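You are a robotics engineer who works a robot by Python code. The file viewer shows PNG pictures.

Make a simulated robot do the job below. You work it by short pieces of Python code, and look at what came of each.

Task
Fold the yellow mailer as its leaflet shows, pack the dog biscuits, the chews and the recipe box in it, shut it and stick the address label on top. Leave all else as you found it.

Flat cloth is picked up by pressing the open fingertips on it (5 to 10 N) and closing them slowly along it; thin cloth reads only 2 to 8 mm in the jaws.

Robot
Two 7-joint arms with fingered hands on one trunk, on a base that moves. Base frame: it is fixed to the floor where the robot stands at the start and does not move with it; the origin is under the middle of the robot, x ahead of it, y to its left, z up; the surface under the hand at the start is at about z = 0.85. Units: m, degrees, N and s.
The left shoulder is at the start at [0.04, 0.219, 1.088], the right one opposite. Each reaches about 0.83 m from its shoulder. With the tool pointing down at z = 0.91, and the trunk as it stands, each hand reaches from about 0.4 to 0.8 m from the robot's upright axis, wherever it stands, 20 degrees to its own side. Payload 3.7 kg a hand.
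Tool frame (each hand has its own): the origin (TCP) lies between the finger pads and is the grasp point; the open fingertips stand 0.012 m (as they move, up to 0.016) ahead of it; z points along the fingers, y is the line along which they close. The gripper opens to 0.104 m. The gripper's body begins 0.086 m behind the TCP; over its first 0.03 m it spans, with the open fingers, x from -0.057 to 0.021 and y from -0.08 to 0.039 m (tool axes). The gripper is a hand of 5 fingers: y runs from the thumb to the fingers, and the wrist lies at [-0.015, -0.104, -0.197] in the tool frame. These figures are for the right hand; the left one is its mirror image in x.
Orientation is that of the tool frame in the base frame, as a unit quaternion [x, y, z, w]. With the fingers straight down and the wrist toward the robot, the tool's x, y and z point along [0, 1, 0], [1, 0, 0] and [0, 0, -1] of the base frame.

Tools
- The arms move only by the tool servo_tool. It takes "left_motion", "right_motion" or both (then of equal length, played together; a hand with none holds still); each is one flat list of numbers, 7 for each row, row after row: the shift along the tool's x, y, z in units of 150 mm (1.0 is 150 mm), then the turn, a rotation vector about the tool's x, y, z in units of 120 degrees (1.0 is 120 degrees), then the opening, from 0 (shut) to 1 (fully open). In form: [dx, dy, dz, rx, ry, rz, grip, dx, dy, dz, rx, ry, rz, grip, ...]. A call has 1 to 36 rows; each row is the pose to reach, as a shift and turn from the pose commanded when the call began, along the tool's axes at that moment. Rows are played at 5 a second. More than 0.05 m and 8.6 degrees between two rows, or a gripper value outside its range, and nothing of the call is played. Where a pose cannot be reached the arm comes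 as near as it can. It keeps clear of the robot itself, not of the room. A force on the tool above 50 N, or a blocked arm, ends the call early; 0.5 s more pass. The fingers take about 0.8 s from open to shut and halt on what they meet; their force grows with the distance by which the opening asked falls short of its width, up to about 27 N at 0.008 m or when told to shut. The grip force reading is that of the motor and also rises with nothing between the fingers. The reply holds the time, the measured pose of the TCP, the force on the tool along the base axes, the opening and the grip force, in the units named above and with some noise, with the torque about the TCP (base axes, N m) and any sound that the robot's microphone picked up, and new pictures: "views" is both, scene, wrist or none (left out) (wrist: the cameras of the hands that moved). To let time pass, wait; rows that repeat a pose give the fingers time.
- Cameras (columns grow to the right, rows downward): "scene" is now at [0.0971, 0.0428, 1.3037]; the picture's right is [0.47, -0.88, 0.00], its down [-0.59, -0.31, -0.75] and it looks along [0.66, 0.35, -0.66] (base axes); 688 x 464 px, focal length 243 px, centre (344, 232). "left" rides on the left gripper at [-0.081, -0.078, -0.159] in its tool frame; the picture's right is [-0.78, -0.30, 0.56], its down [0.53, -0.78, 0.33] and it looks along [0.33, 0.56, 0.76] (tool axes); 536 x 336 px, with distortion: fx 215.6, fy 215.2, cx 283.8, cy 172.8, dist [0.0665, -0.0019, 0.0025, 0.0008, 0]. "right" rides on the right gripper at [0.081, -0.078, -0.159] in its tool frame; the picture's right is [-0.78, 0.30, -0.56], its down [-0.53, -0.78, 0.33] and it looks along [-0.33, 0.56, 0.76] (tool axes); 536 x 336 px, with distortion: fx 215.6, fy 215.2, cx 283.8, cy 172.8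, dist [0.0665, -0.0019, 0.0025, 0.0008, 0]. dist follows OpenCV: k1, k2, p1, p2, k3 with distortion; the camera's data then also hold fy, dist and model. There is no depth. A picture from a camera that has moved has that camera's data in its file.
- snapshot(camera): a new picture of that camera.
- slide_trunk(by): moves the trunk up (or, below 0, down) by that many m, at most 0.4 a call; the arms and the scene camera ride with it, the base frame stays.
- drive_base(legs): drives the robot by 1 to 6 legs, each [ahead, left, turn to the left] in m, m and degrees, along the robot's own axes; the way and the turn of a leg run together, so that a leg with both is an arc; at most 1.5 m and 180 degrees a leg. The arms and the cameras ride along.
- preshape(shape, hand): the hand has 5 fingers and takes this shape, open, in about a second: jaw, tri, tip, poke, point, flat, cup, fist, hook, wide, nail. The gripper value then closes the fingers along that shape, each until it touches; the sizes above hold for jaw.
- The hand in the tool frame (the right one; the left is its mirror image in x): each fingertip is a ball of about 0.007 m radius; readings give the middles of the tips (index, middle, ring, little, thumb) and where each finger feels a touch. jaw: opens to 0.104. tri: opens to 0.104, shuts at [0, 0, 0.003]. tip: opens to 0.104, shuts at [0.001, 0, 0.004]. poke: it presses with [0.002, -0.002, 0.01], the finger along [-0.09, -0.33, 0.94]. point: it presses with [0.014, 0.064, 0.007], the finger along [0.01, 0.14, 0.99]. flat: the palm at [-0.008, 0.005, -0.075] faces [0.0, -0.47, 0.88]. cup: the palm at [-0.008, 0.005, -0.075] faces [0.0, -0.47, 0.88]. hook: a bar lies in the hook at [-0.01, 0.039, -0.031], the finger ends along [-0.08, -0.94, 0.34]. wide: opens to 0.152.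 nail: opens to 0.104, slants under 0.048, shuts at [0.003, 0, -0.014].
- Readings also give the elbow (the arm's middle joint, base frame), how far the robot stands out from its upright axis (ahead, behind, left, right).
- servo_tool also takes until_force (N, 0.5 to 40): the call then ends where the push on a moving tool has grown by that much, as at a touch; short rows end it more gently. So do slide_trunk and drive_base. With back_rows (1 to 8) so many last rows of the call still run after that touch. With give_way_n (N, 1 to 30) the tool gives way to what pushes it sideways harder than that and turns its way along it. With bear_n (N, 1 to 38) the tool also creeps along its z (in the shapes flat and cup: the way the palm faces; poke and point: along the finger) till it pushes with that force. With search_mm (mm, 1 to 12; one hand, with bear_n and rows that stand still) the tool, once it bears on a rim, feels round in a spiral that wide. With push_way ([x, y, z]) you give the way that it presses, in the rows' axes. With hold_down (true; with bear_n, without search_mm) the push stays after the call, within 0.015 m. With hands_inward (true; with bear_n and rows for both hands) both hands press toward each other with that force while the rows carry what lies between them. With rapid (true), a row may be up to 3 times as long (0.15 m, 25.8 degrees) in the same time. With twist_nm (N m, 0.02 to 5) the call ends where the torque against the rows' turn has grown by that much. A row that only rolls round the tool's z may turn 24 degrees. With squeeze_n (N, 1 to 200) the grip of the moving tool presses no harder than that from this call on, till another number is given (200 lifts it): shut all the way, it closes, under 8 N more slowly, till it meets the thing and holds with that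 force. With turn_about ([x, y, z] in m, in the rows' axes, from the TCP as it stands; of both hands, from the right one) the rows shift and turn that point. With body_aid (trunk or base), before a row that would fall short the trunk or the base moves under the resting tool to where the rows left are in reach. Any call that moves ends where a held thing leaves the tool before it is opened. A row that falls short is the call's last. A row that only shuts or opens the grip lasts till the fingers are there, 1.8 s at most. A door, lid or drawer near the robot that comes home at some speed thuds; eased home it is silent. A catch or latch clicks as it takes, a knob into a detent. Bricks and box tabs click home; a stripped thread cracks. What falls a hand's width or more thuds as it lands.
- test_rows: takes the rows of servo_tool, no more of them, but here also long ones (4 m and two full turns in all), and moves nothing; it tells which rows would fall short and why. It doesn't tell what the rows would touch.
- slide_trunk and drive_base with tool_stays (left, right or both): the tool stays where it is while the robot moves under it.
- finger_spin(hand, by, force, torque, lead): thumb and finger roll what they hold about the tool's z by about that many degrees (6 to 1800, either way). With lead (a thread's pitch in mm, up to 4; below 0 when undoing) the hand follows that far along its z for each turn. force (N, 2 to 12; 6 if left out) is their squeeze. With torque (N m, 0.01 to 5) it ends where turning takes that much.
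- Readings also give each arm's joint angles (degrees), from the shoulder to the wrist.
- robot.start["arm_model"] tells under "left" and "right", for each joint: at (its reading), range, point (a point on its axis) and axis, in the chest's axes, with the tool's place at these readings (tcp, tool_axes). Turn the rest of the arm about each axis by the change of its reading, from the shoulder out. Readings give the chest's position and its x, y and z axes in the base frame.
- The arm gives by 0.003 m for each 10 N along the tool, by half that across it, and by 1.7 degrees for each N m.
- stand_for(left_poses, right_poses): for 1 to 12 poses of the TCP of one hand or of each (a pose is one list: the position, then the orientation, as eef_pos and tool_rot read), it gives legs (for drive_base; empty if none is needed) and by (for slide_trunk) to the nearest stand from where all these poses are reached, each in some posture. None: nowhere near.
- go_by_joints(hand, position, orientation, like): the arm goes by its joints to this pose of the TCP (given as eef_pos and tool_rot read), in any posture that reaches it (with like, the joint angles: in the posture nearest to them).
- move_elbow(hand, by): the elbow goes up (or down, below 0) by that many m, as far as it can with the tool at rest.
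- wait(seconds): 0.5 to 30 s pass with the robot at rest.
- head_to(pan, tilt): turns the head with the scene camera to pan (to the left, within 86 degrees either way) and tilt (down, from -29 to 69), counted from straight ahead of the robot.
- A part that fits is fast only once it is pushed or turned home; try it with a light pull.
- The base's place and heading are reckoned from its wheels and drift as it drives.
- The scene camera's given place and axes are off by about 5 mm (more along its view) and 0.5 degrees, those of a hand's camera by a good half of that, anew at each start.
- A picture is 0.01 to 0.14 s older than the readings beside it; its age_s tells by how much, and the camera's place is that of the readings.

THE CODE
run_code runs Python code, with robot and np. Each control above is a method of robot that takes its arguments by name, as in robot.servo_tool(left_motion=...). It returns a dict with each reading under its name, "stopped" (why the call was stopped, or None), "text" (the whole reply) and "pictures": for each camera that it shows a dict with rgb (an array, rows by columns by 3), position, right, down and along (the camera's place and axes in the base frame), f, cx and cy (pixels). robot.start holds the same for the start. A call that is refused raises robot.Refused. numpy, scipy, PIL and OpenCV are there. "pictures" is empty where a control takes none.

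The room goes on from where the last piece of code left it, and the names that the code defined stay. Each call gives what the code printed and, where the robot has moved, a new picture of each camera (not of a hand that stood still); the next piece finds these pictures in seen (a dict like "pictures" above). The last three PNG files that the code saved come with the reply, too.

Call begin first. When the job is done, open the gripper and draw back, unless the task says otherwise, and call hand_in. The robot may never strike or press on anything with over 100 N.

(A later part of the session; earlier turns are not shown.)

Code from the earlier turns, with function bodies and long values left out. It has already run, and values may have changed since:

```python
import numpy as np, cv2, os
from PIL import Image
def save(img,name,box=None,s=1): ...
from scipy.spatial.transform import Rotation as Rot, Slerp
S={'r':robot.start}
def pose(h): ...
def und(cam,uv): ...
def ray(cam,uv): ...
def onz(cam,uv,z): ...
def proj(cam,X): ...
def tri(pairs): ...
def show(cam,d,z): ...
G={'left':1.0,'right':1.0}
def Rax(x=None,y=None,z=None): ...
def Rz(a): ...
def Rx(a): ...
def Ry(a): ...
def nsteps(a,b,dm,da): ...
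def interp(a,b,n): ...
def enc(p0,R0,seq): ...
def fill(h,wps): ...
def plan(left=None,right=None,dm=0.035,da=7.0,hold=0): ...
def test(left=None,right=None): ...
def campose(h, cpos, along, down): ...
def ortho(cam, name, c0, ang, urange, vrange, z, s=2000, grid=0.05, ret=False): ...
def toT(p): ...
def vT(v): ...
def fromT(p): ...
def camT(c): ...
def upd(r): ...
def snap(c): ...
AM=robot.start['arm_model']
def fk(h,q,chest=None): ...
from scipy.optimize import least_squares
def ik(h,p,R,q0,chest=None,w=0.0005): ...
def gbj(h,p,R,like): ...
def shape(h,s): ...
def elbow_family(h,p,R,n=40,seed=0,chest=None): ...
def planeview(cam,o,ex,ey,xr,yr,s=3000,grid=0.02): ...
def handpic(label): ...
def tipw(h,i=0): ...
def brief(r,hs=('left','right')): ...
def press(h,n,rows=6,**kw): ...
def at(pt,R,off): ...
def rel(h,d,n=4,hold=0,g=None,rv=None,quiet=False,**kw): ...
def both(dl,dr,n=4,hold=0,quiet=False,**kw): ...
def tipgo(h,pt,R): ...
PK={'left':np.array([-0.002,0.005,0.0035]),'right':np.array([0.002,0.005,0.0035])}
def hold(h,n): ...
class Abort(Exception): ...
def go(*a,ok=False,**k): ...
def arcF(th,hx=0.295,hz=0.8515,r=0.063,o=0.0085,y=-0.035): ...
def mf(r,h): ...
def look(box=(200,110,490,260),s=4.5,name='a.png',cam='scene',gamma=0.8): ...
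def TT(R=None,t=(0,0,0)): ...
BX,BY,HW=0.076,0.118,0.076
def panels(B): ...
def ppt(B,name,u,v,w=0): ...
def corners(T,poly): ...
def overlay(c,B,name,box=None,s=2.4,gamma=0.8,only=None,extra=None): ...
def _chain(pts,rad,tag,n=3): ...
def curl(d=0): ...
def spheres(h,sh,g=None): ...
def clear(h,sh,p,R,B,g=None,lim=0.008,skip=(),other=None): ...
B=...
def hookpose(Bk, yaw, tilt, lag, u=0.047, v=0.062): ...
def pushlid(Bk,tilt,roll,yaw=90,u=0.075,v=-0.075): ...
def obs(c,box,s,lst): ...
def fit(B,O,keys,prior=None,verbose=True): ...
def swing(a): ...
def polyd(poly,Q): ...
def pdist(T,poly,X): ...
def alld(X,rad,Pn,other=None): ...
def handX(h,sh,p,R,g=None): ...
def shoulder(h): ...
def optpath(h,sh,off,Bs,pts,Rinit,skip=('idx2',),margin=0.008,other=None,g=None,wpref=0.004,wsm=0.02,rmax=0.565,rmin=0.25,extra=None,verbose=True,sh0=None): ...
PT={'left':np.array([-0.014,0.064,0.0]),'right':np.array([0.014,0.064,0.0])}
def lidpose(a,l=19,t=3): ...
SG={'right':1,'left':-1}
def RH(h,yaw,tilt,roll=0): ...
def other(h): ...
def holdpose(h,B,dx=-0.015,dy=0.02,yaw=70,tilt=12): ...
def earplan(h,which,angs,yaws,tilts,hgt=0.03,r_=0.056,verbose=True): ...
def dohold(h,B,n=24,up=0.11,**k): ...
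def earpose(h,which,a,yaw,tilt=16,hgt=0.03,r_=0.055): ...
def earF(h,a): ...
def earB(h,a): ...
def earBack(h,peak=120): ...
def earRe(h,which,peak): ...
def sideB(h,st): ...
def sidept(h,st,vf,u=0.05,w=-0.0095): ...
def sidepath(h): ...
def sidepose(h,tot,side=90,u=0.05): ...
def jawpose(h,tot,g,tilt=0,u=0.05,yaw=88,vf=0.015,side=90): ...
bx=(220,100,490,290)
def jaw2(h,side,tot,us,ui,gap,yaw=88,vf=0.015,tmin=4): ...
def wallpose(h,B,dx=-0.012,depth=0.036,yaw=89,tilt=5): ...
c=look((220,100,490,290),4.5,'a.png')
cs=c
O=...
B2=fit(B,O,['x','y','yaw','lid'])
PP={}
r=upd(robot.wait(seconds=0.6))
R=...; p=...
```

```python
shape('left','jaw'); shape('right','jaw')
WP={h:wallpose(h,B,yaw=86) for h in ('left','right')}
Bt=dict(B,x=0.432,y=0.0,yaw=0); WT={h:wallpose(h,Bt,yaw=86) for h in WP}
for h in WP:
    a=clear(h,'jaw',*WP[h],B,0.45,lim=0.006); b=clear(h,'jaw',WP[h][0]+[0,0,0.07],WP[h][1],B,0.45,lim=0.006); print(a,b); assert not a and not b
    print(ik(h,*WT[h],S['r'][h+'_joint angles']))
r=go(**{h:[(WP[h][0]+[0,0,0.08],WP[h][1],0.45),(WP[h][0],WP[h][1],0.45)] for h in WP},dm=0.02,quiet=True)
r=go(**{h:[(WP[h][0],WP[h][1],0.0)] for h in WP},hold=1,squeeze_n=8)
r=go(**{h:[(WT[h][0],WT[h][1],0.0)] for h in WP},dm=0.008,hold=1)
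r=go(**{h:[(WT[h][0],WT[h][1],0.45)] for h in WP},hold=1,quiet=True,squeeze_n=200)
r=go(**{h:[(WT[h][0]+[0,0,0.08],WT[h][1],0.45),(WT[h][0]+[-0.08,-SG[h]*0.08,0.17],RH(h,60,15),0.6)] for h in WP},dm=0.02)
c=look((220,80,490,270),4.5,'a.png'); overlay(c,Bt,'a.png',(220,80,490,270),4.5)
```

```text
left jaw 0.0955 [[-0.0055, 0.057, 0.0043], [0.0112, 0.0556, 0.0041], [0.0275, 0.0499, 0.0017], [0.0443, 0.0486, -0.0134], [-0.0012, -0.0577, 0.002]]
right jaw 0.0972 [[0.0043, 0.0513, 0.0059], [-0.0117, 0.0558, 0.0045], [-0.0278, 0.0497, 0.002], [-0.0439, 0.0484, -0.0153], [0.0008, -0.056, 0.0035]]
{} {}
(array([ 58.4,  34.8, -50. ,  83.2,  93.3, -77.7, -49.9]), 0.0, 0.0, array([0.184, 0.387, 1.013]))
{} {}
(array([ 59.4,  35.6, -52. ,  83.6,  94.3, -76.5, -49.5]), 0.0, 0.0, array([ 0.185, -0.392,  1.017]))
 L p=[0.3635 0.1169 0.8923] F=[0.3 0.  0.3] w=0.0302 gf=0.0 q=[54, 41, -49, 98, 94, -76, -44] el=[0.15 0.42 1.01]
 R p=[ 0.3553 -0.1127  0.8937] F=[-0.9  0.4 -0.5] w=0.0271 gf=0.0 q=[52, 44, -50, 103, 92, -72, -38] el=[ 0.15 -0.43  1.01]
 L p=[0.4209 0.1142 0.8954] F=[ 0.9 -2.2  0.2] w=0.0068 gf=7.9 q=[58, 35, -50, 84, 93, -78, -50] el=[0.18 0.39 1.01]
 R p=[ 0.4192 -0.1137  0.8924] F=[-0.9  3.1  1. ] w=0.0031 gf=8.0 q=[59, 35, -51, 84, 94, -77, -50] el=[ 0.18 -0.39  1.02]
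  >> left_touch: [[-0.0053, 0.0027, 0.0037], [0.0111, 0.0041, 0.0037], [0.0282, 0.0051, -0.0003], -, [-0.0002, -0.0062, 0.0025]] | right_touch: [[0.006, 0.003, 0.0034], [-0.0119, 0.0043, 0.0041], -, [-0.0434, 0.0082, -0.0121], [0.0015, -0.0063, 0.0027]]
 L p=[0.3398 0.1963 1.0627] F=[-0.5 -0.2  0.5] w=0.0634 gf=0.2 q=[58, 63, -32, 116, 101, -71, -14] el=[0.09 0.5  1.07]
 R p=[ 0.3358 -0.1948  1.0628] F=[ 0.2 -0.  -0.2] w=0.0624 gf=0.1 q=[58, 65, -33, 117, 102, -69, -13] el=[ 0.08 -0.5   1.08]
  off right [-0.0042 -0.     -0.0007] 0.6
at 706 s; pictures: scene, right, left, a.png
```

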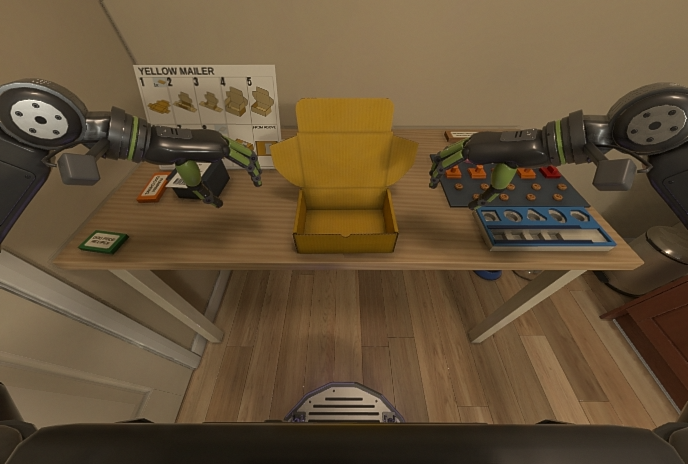

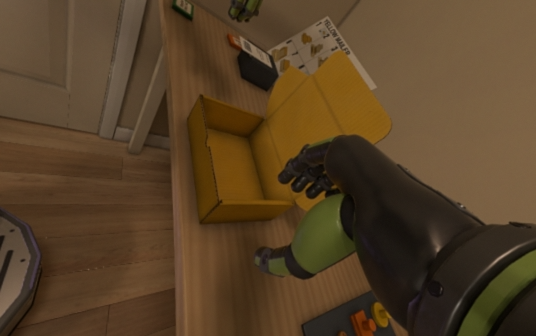

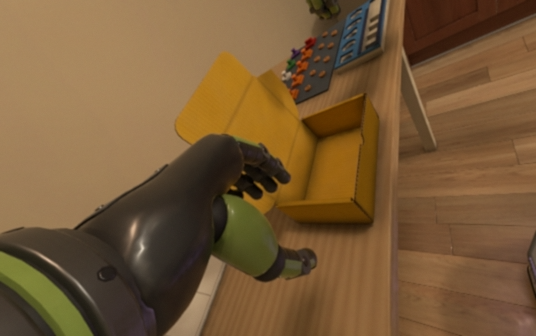

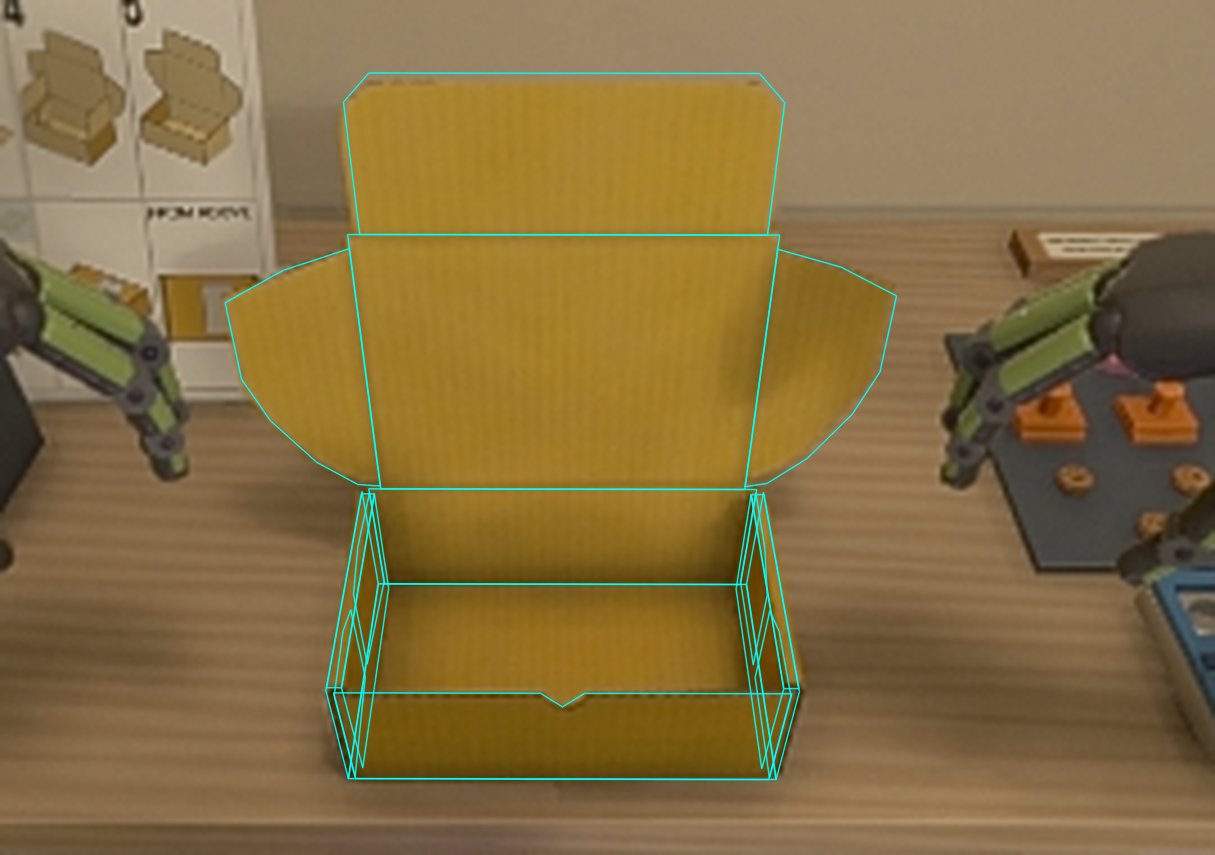

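```python
B.update(x=0.431,y=0.0,yaw=0)
r=go(**{h:[([0.25,-SG[h]*0.12,0.97],RH(h,55,35),1.0)] for h in WP},dm=0.025)
r=upd(robot.head_to(pan=-28,tilt=32)); cR=r['pictures']['scene']
r=upd(robot.head_to(pan=42,tilt=36)); cL=r['pictures']['scene']
ortho(cR,'a.png',(0,0),0,(0.72,1.02),(-0.65,-0.30),0.85,s=3000,grid=0.05)
ortho(cL,'b.png',(0,0),0,(0.30,0.75),(0.30,0.74),0.85,s=2400,grid=0.05)
save(cR['rgb'],'c.png',(290,180,400,260),9)
```

```text
L p=[0.2548 0.1232 0.9742] F=[-0.5 -0.2  1.2] w=0.0981 gf=0.1 q=[17, 80, -31, 144, 67, -19, 7] el=[-0.02  0.53  1.08]
 R p=[ 0.2564 -0.1221  0.9714] F=[ 1.4  0.4 -0.6] w=0.0981 gf=0.1 q=[20, 81, -35, 144, 65, -17, 9] el=[-0.02 -0.53  1.1 ]
  >> left hand out of reach, approached as far as the arm can: row 6 (row 6: joint 4 at its end (1 is at the shoulder); short by 0.008 m and 1.0 degrees) | right hand out of reach, approached as far as the arm can: row 6 (row 6: joint 4 at its end (1 is at the shoulder); short by 0.005 m and 1.0 degrees)
  off left [0.0048 0.0032 0.0042] 1.1
  off right [ 0.0064 -0.0021  0.0014] 1.1
Traceback (most recent call last):
  File "code121", line 3, in <module>
    r=go(**{h:[([0.25,-SG[h]*0.12,0.97],RH(h,55,35),1.0)] for h in WP},dm=0.025)
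  File "code32", line 9, in go
    raise Abort('move did not complete')
Abort: move did not complete
at 709 s; pictures: scene, right, left
```

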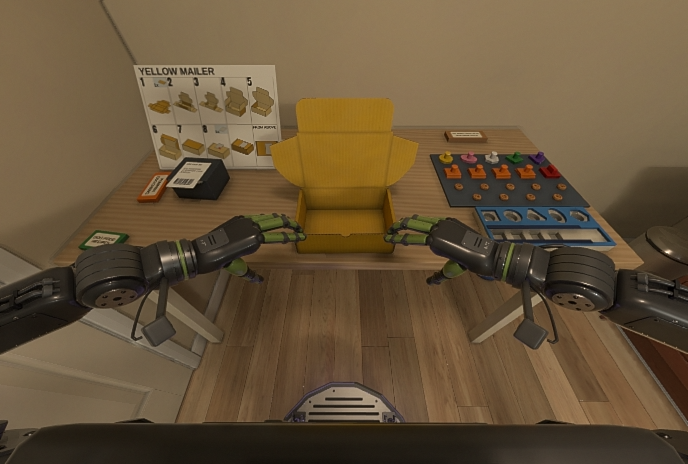

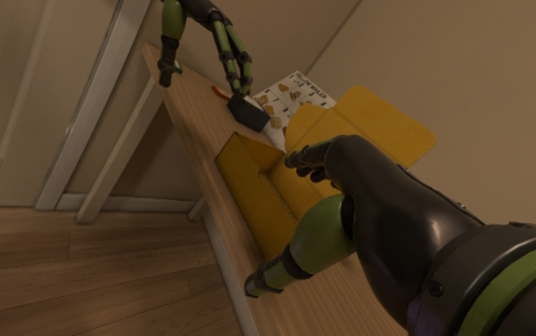

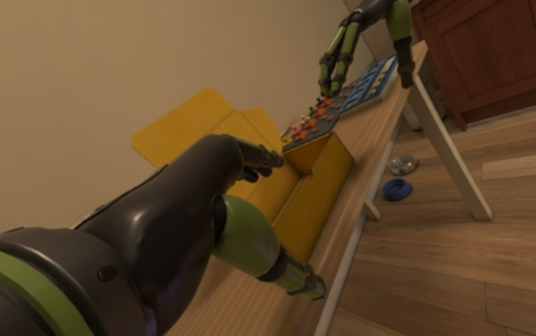

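```python
r=upd(robot.head_to(pan=-28,tilt=32)); cR=r['pictures']['scene']
r=upd(robot.head_to(pan=42,tilt=36)); cL=r['pictures']['scene']
ortho(cR,'a.png',(0,0),0,(0.72,1.02),(-0.65,-0.30),0.85,s=3000,grid=0.05)
ortho(cL,'b.png',(0,0),0,(0.30,0.75),(0.30,0.74),0.85,s=2400,grid=0.05)
Image.fromarray(cR['rgb']).resize((1376,928),Image.LANCZOS).save('c.png')
```

```text
at 712 s; pictures: scene, a.png, b.png, c.png
```

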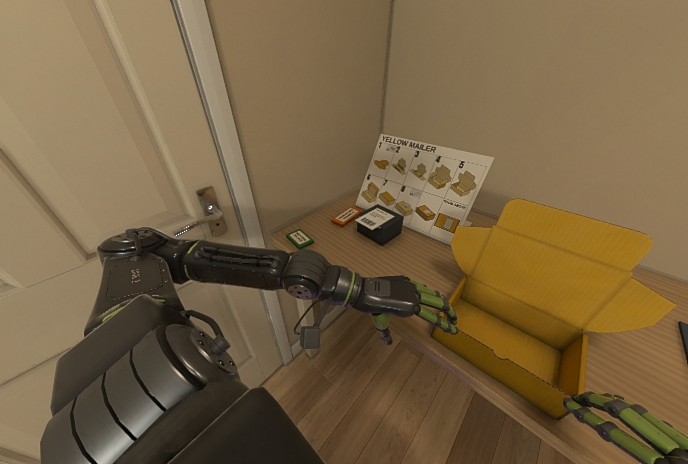

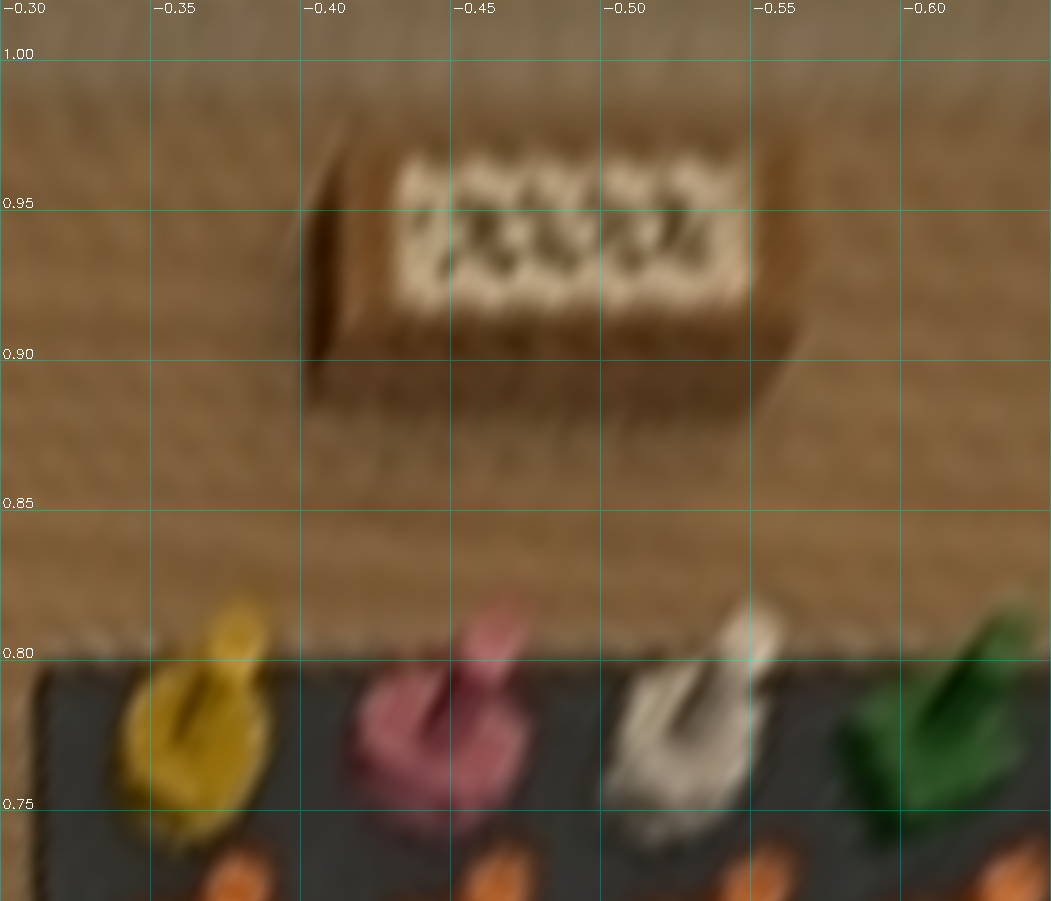

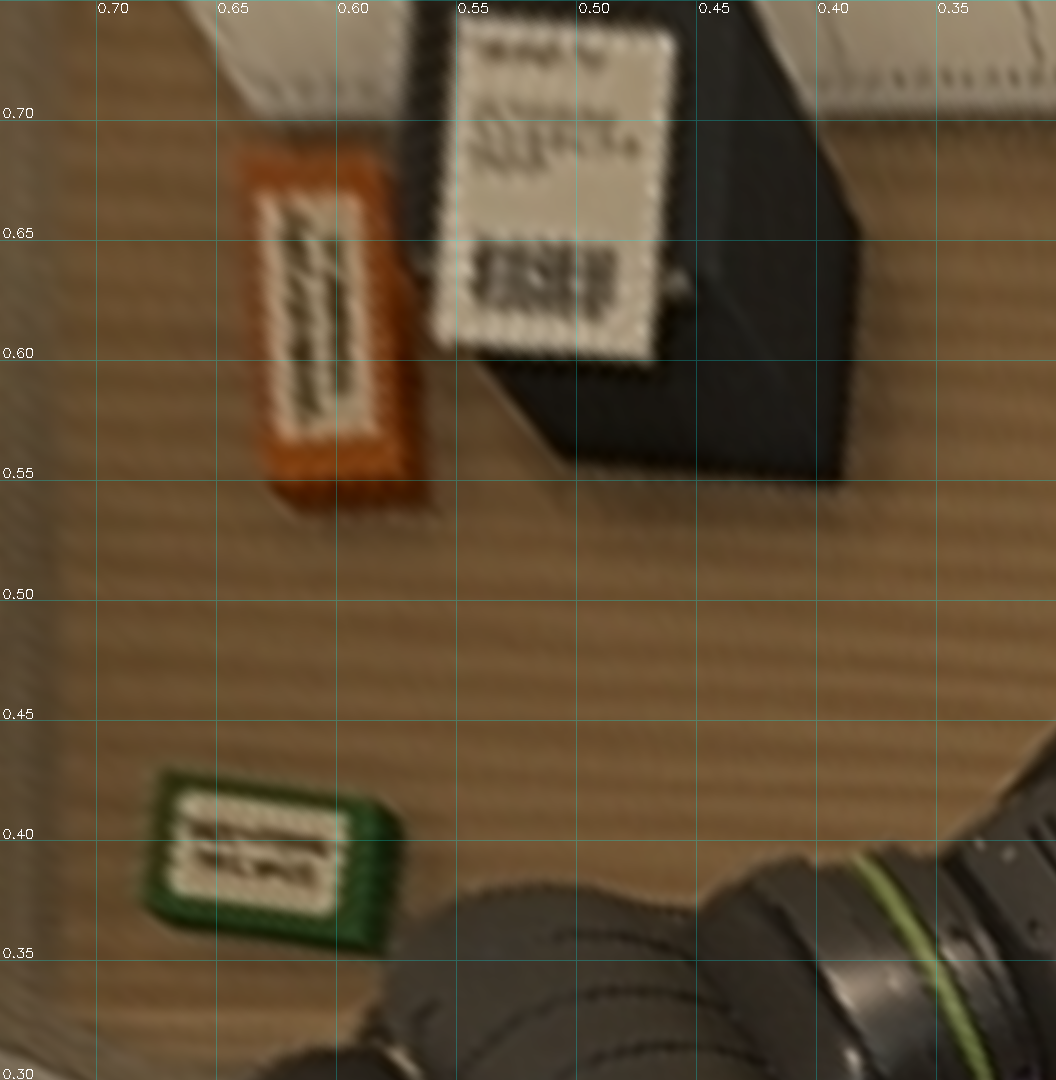

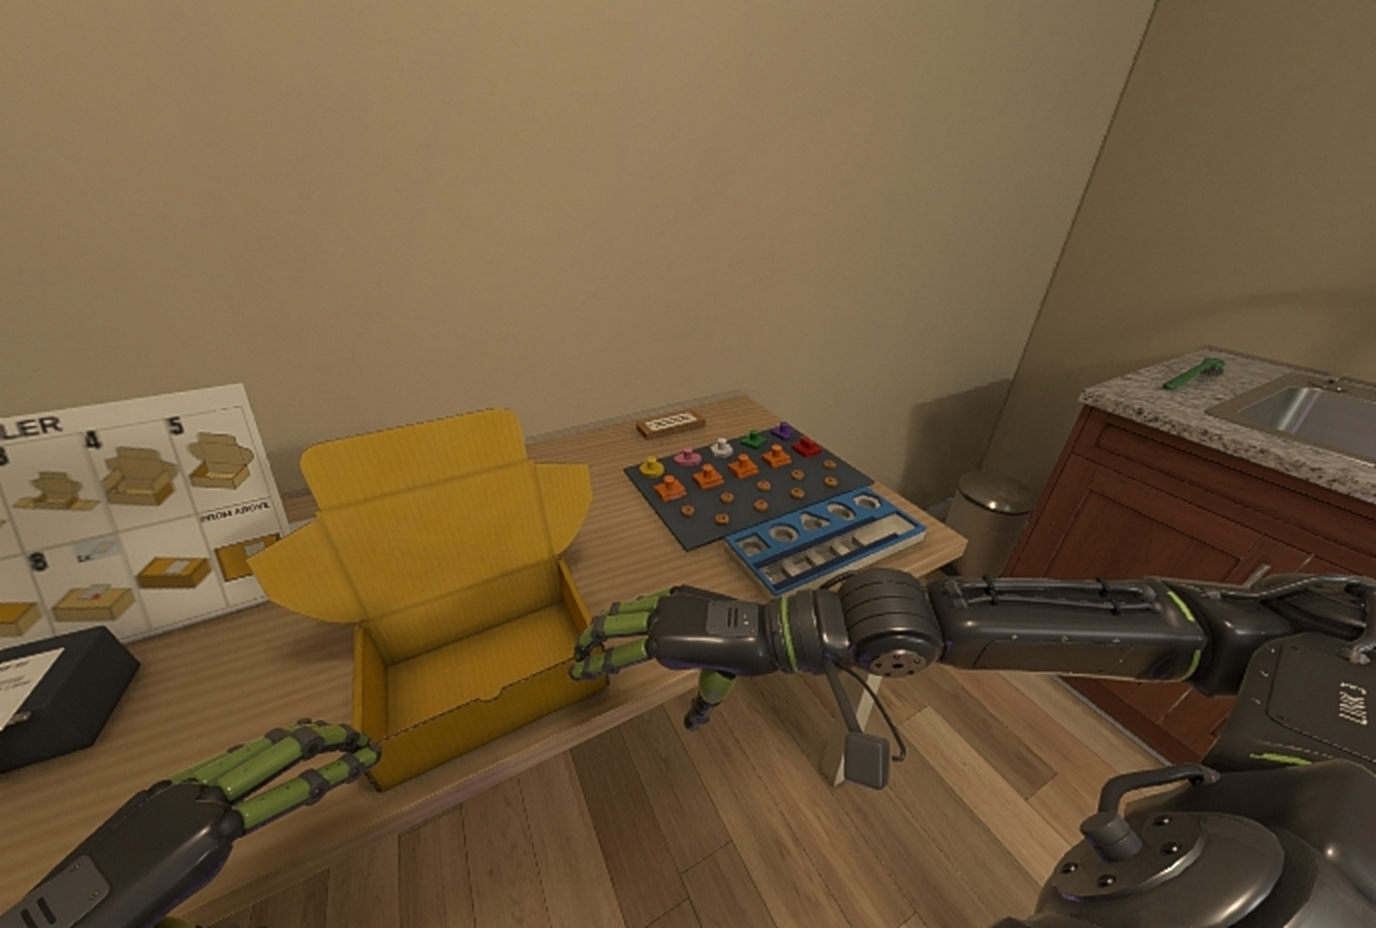

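```python
print(S['r']['robot x, y, heading'],S['r']['chest position'],S['r']['stands out'])
print(onz(cR,np.array([[1050,680],[1170,750],[955,590],[835,783]])/2,0.0).round(2))
```

```text
[0.0342, -0.126, 10.7] [-0.0929  0.0006  1.1426] [0.415, 0.357, 0.6, 0.601]
[[ 0.3  -1.48  0.  ]
 [ 0.02 -1.55  0.  ]
 [ 0.69 -1.54  0.  ]
 [ 0.39 -0.68  0.  ]]
at 712 s; pictures: none, as the robot has not moved
```

```python
def fkb(h,q,st):
    m=AM[h]; R=Rot.identity(); t=np.zeros(3); pts=[]
    for i in range(7):
        pt=R.apply(m['point'][i])+t; ax=R.apply(m['axis'][i]); pts.append(pt)
        d=Rot.from_rotvec(ax/np.linalg.norm(ax)*np.radians(q[i]-m['at'][i])); R=d*R; t=d.apply(t-pt)+pt
    p=R.apply(m['tcp'])+t; Rt=R*Rot.from_matrix(np.array(m['tool_axes']).T)
    cp=np.array([st[0],st[1],st[3]]); cR=Rz(st[2])
    return cR.apply(p)+cp,cR*Rt,cR.apply(np.array(pts))+cp
def ikb(h,p,R,q0,st,w=0.0005):
    lo=np.array(AM[h]['range'])[:,0]+2;hi=np.array(AM[h]['range'])[:,1]-2
    q0=np.clip(np.array(q0,float),lo+0.1,hi-0.1)
    def f(q):
        a,b,_=fkb(h,q,st); return np.r_[(a-p)*10,(b*R.inv()).as_rotvec()*2,w*np.radians(q-q0)*20]
    s=least_squares(f,q0,bounds=(lo,hi),x_scale=30,max_nfev=60); a,b,pts=fkb(h,s.x,st)
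    return s.x.round().astype(int).tolist(),round(float(np.linalg.norm(a-p)),4),round(float(np.degrees((b*R.inv()).magnitude())),1),pts[3].round(2),round(float(np.linalg.norm(pts[5]-pts[1])),3)
def stand():
    x,y,hd=S['r']['robot x, y, heading']; p=toT([x,y,0]); return (p[0],p[1],hd-10.7,S['r']['chest position'][2])
def shoulder(h):
    st=stand(); return S['r']['chest position']+Rz(st[2]).apply([0.04,0.219 if h=='left' else -0.219,0])
def driveto(x,y,hd,order='mt',**kw):
    st=stand(); legs=[]; h0=st[2]; d=np.array([x-st[0],y-st[1],0])
    for o in order:
        if o=='m':
            v=Rz(-h0).apply(d)
            if np.linalg.norm(v)>0.003: legs.append([float(v[0]),float(v[1]),0.0])
        else:
            if abs(hd-h0)>0.3: legs.append([0.0,0.0,float(hd-h0)])
            h0=hd
    r=upd(robot.drive_base(legs=legs,**kw)); brief(r); print('stand',np.round(stand(),3)); return r
for st in [(0.09,-0.33,40,1.14),(0.10,-0.33,35,1.14),(0.12,-0.33,30,1.14),(0.08,-0.33,45,1.14)]:
    for z in (0.86,0.96):
        print(st,z,ikb('right',np.array([0.917,-0.47,z]),RH('right',0,3),[50,20,-30,50,0,-60,20],st))
```

```text
(0.09, -0.33, 40, 1.14) 0.86 ([38, 47, 1, 60, 25, -68, 18], 0.0, 0.0, array([ 0.53, -0.56,  0.98]), 0.547)
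(0.09, -0.33, 40, 1.14) 0.96 ([49, 50, 0, 63, 24, -81, 15], 0.0, 0.0, array([ 0.55, -0.55,  1.02]), 0.54)
(0.1, -0.33, 35, 1.14) 0.86 ([44, 42, -5, 59, 23, -68, 18], 0.0, 0.0, array([ 0.53, -0.56,  0.98]), 0.55)
(0.1, -0.33, 35, 1.14) 0.96 ([55, 44, -6, 62, 22, -81, 15], 0.0, 0.0, array([ 0.55, -0.55,  1.02]), 0.543)
(0.12, -0.33, 30, 1.14) 0.86 ([46, 37, -9, 61, 21, -70, 19], 0.0, 0.0, array([ 0.53, -0.57,  0.98]), 0.545)
(0.12, -0.33, 30, 1.14) 0.96 ([56, 38, -9, 64, 20, -82, 17], 0.0, 0.0, array([ 0.55, -0.56,  1.02]), 0.538)
(0.08, -0.33, 45, 1.14) 0.86 ([31, 51, 10, 61, 26, -68, 16], 0.0, 0.0, array([ 0.52, -0.55,  0.98]), 0.546)
(0.08, -0.33, 45, 1.14) 0.96 ([43, 55, 8, 64, 25, -81, 14], 0.0, 0.0, array([ 0.55, -0.54,  1.02]), 0.539)
at 712 s; pictures: none, as the robot has not moved
```

```python
r=upd(robot.head_to(pan=0,tilt=45))
r=go(left=[([0.26,0.17,1.04],RH('left',50,20),1.0)],right=[([0.32,-0.33,1.04],RH('right',25,15),1.0)],dm=0.025)
r=upd(robot.slide_trunk(by=0.035)); brief(r)
r=driveto(-0.093,-0.33,0,'m')
r=driveto(0.09,-0.33,38,'tm')
r=upd(robot.head_to(pan=-42,tilt=40))
```

```text
L p=[0.2599 0.1693 1.0405] F=[ 0.1 -0.1 -0.8] w=0.0981 gf=0.0 q=[40, 82, -24, 142, 91, -48, 9] el=[-0.    0.53  1.11]
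 R p=[ 0.3192 -0.3306  1.0397] F=[-0.2  0.  -0.8] w=0.098 gf=0.0 q=[28, 110, -27, 126, 105, -29, 1] el=[-0.08 -0.52  1.24]
 L p=[0.2592 0.1708 1.0756] F=[0.1 0.1 0. ] w=0.0981 gf=0.1 q=[39, 81, -23, 142, 91, -49, 9] el=[-0.    0.53  1.15]
 R p=[ 0.3195 -0.33    1.076 ] F=[0.8 1.3 1.7] w=0.098 gf=0.1 q=[28, 110, -27, 126, 105, -30, 1] el=[-0.08 -0.52  1.27]
 L p=[ 0.2624 -0.1671  1.0746] F=[ 0.2 -0.  -0.7] w=0.0981 gf=0.1 q=[39, 81, -23, 142, 91, -49, 9] el=[-0.    0.2   1.14]
 R p=[ 0.3192 -0.6686  1.0748] F=[-0.8 -0.1  0. ] w=0.098 gf=0.0 q=[28, 110, -27, 126, 105, -30, 1] el=[-0.08 -0.85  1.27]
stand [-0.09  -0.332 -0.1    1.176]
 L p=[0.2678 0.018  1.0748] F=[ 0.2 -0.  -0.8] w=0.0981 gf=0.1 q=[39, 81, -23, 142, 91, -49, 9] el=[-0.16  0.14  1.15]
 R p=[ 0.6214 -0.3408  1.0743] F=[ 0.1 -0.1  0.3] w=0.098 gf=0.0 q=[28, 110, -27, 126, 105, -30, 1] el=[ 0.42 -0.73  1.27]
stand [ 0.088 -0.328 37.8    1.175]
at 725 s; pictures: scene, right, left
```

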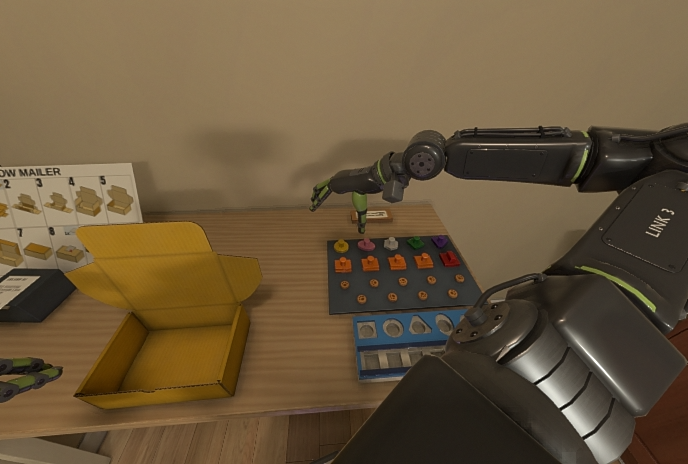

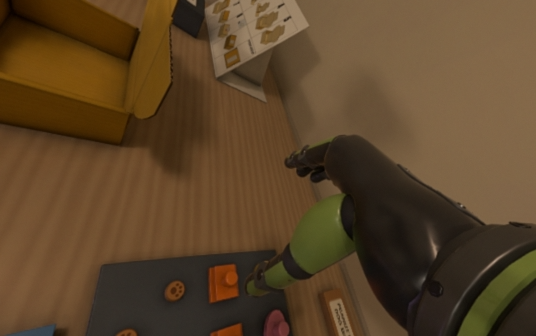

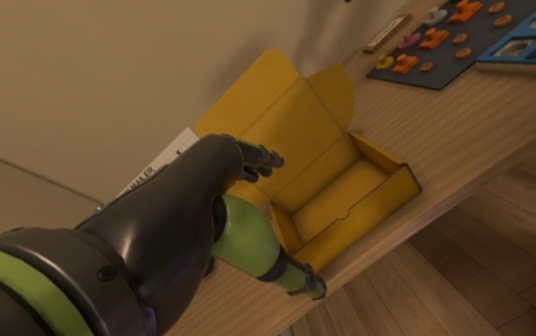

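```python
cs0=r['pictures']['scene']
r=go(right=[([0.70,-0.50,1.03],RH('right',25,10),1.0),([0.84,-0.60,0.97],RH('right',0,3),1.0)],dm=0.025,hold=1)
c1=snap('right'); overlay(c1,None,'a.png',None,2.2)
ortho(c1,'b.png',(0,0),0,(0.84,1.02),(-0.60,-0.36),0.867,s=4500,grid=0.02)
```

```text
R p=[ 0.8392 -0.6006  0.9707] F=[-0.2  0.4  0. ] w=0.098 gf=0.0 q=[5, 102, -23, 82, 81, -40, 39] el=[ 0.46 -0.71  1.24]
at 729 s; pictures: scene, right, a.png, b.png
```

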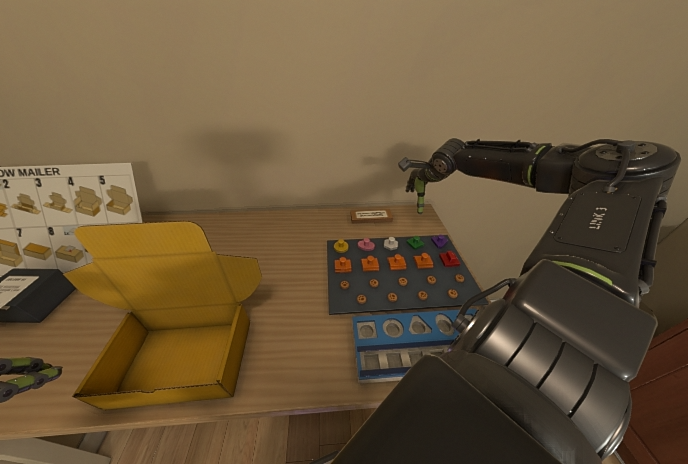

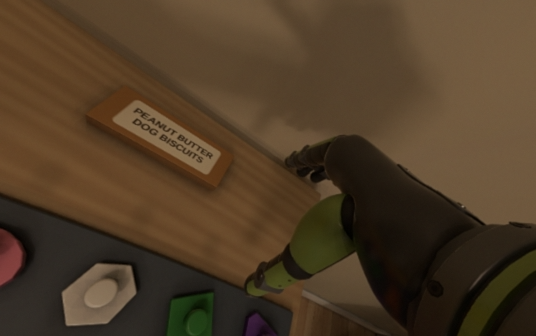

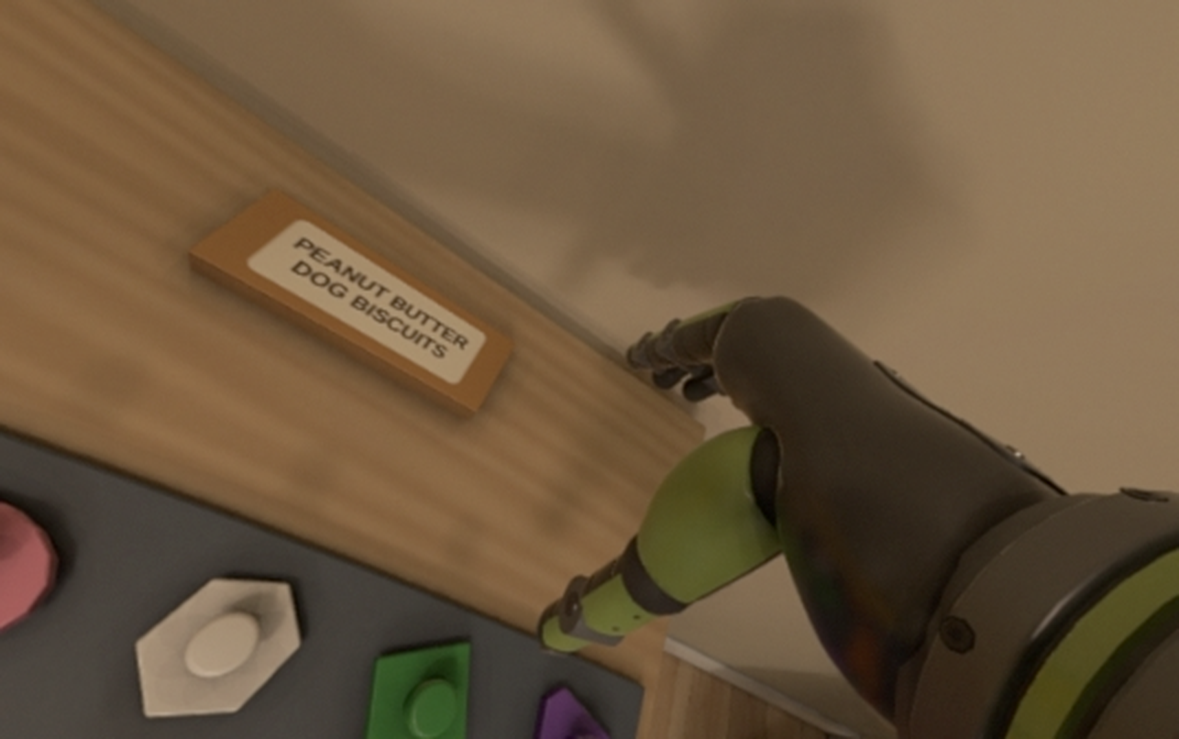

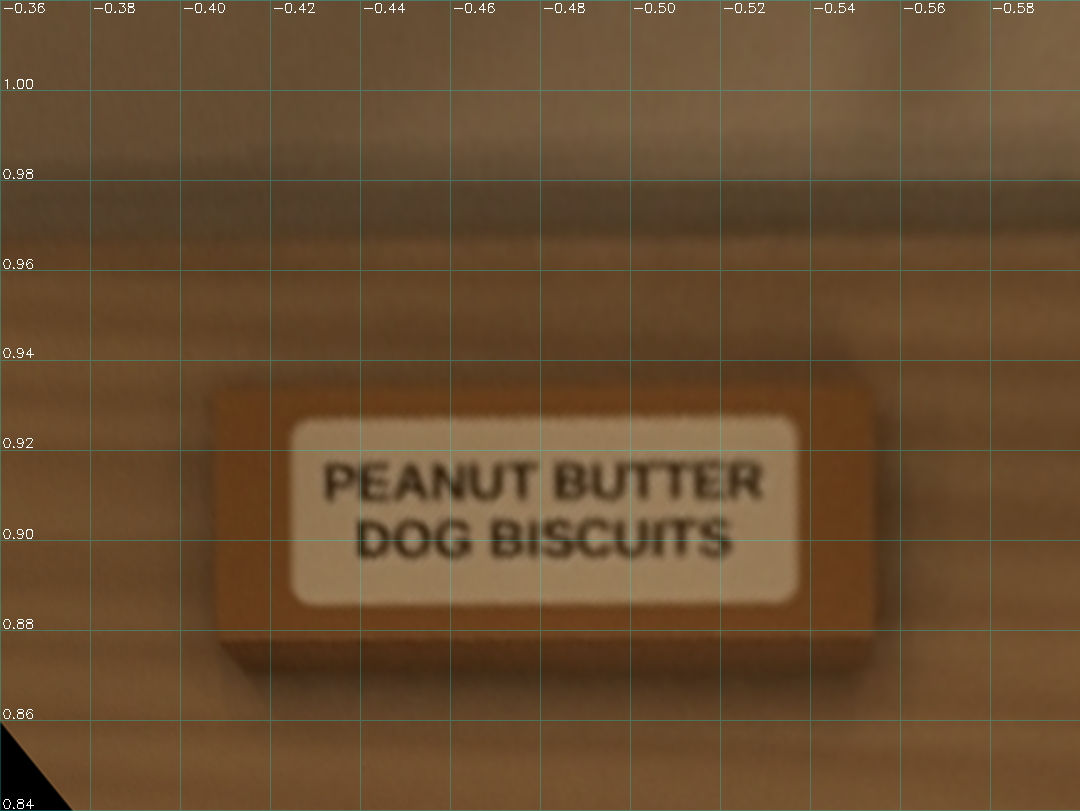

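```python
R=RH('right',0,2); P=np.array([0.906,-0.478,0.864])
r=go(right=[(P+[-0.01,0,0.09],R,0.78),(P+[0,0,0.03],R,0.78)],dm=0.02,hold=1); print(r['right_fingertips'])
c1=snap('right'); overlay(c1,None,'a.png',(130,60,400,300),4,extra=[tipw('right',i)*[1,1,0]+[0,0,0.867] for i in range(5)])
```

```text
R p=[ 0.9073 -0.4781  0.8937] F=[-0.1 -0.7  0. ] w=0.0786 gf=0.1 q=[-67, 124, 22, 62, 94, -25, 52] el=[ 0.56 -0.58  1.24]
[[0.006, 0.0459, 0.0057], [-0.0105, 0.0439, 0.004], [-0.028, 0.0492, -0.0005], [-0.0418, 0.0443, -0.0131], [0.0003, -0.0374, 0.0033]]
at 732 s; pictures: scene, right, a.png
```

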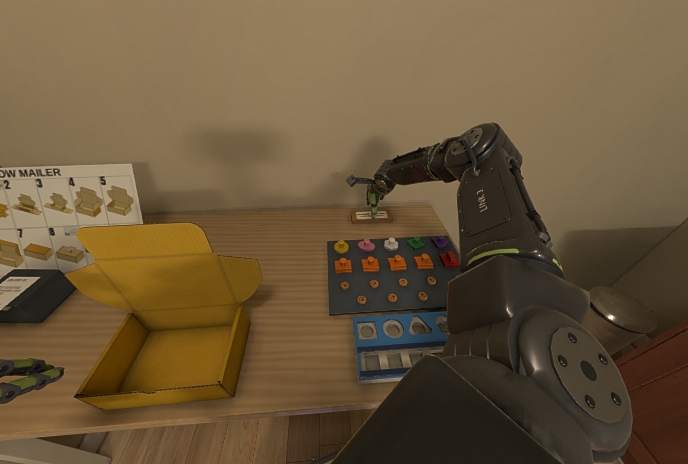

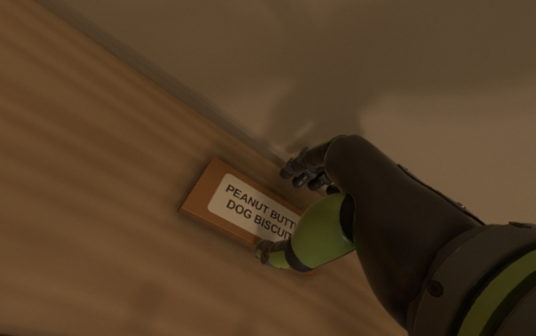

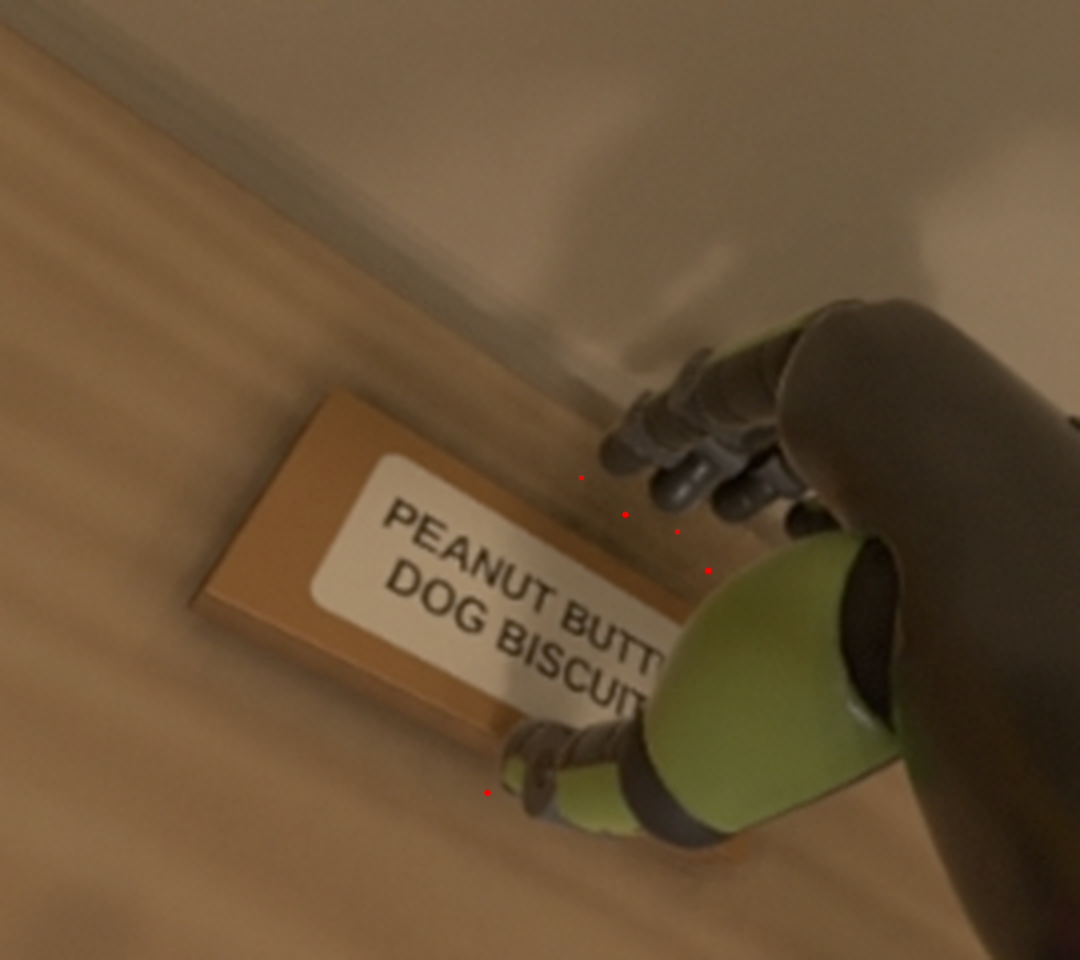

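```python
r=rel('right',[-0.004,0,0],n=1,quiet=True)
r=rel('right',[0,0,-0.036],n=9,until_force=2.5); z=pose('right')[0][2]
if r['stopped']: r=rel('right',[0.001,0,0.003],n=1,quiet=True)
assert z<0.867
r=rel('right',[0.001,0,0],n=4,g=0.0,hold=1,squeeze_n=10); print(r['right_fingertips'])
r=rel('right',[-0.004,0,0.03],n=5,hold=2)
overlay(snap('right'),None,'a.png',(130,60,400,300),4)
```

```text
R p=[ 0.9008 -0.4794  0.8678] F=[ 0.3  0.4 -0.1] w=0.0819 gf=0.0 q=[-66, 134, 1, 62, 115, -12, 49] el=[ 0.56 -0.53  1.24]
  >> right hand out of reach, approached as far as the arm can: row 8 (row 8: joint 1 at its end (1 is at the shoulder); short by 0.006 m and 0.0 degrees)
Traceback (most recent call last):
  File "code128", line 5, in <module>
    assert z<0.867
           ^^^^^^^
AssertionError
at 735 s; pictures: scene, right
```

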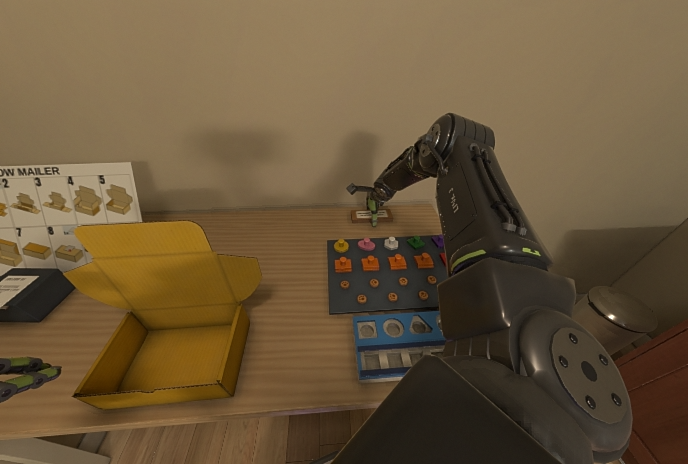

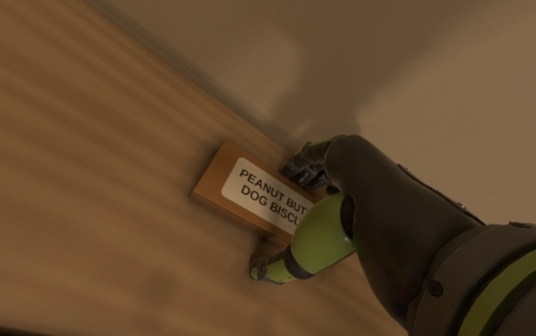

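```python
r=rel('right',[0,0,0.035],n=3,quiet=True)
r=upd(robot.move_elbow(hand='right',by=-0.14)); brief(r,['right'])
```

```text
R p=[ 0.902  -0.4781  0.902 ] F=[ 0.   0.1 -0.3] w=0.0819 gf=0.0 q=[-65, 121, 25, 65, 88, -28, 54] el=[ 0.55 -0.59  1.24]
  >> right hand out of reach, approached as far as the arm can: row 1
at 737 s; pictures: scene, right
```

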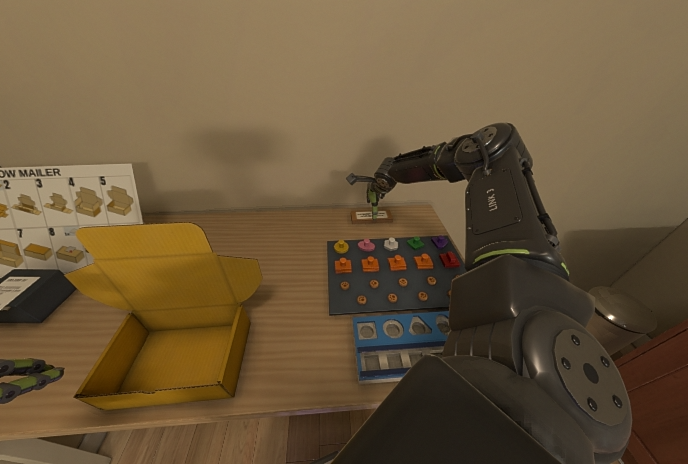

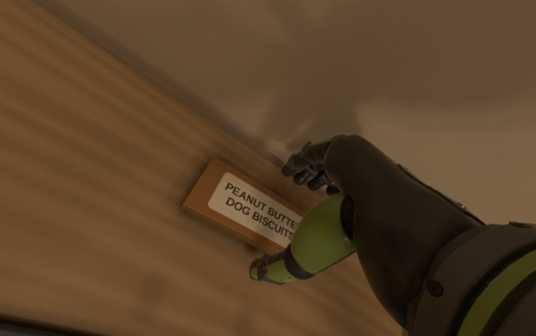

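```python
r=upd(robot.slide_trunk(by=-0.028)); brief(r,['right'])
p=pose('right')[0]; r=rel('right',[0.903-p[0],0,0.858-p[2]],n=6,until_force=2.5); z=pose('right')[0][2]
if r['stopped']: r=rel('right',[0.001,0,0.003],n=1,quiet=True)
assert z<0.867
r=rel('right',[0.001,0,0],n=4,g=0.0,hold=1,squeeze_n=10); print(r['right_fingertips'])
r=rel('right',[-0.004,0,0.03],n=5,hold=2)
overlay(snap('right'),None,'a.png',(130,60,400,300),4)
```

```text
R p=[ 0.9008 -0.4771  0.8759] F=[-0.  -0.6 -1.2] w=0.0819 gf=0.0 q=[-65, 120, 27, 64, 86, -29, 54] el=[ 0.55 -0.59  1.2 ]
 R p=[ 0.9036 -0.4761  0.8637] F=[0.8 0.4 0.3] w=0.0814 gf=0.0 q=[-67, 122, 25, 63, 89, -27, 54] el=[ 0.55 -0.58  1.2 ]
  STOP stopped in row 6 (right hand): the force on the tool changed by as much as was asked; the commanded pose now lies on the row's line, as far along as t
 R p=[ 0.9036 -0.4772  0.8654] F=[-0.1 -0.6  0.2] w=0.053 gf=10.3 q=[-67, 122, 25, 63, 89, -27, 54] el=[ 0.55 -0.59  1.2 ]
  >> right_touch: [[0.0064, 0.0306, 0.0047], [-0.0112, 0.03, 0.004], [-0.0277, 0.0306, -0.0004], -, [-0.0007, -0.0274, 0.0033]]
[[0.0062, 0.0355, 0.0039], [-0.0111, 0.0347, 0.0038], [-0.0282, 0.0361, 0.0004], [-0.042, 0.0297, -0.0116], [-0.0006, -0.0335, 0.0038]]
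 R p=[ 0.9006 -0.4775  0.8953] F=[-0.6  0.  -0.6] w=0.053 gf=10.3 q=[-60, 121, 23, 66, 89, -30, 52] el=[ 0.55 -0.59  1.22]
  >> left_mean force: [-0.07, 0.11, 0.03] | right_mean force: [-0.06, -0.3, -0.2] | right_touch: [[0.0064, 0.0301, 0.0038], [-0.0109, 0.0309, 0.0041], [-0.0278, 0.0308, -0.0009], -, [0.0, -0.0279, 0.003]]
at 744 s; pictures: scene, right, left, a.png
```

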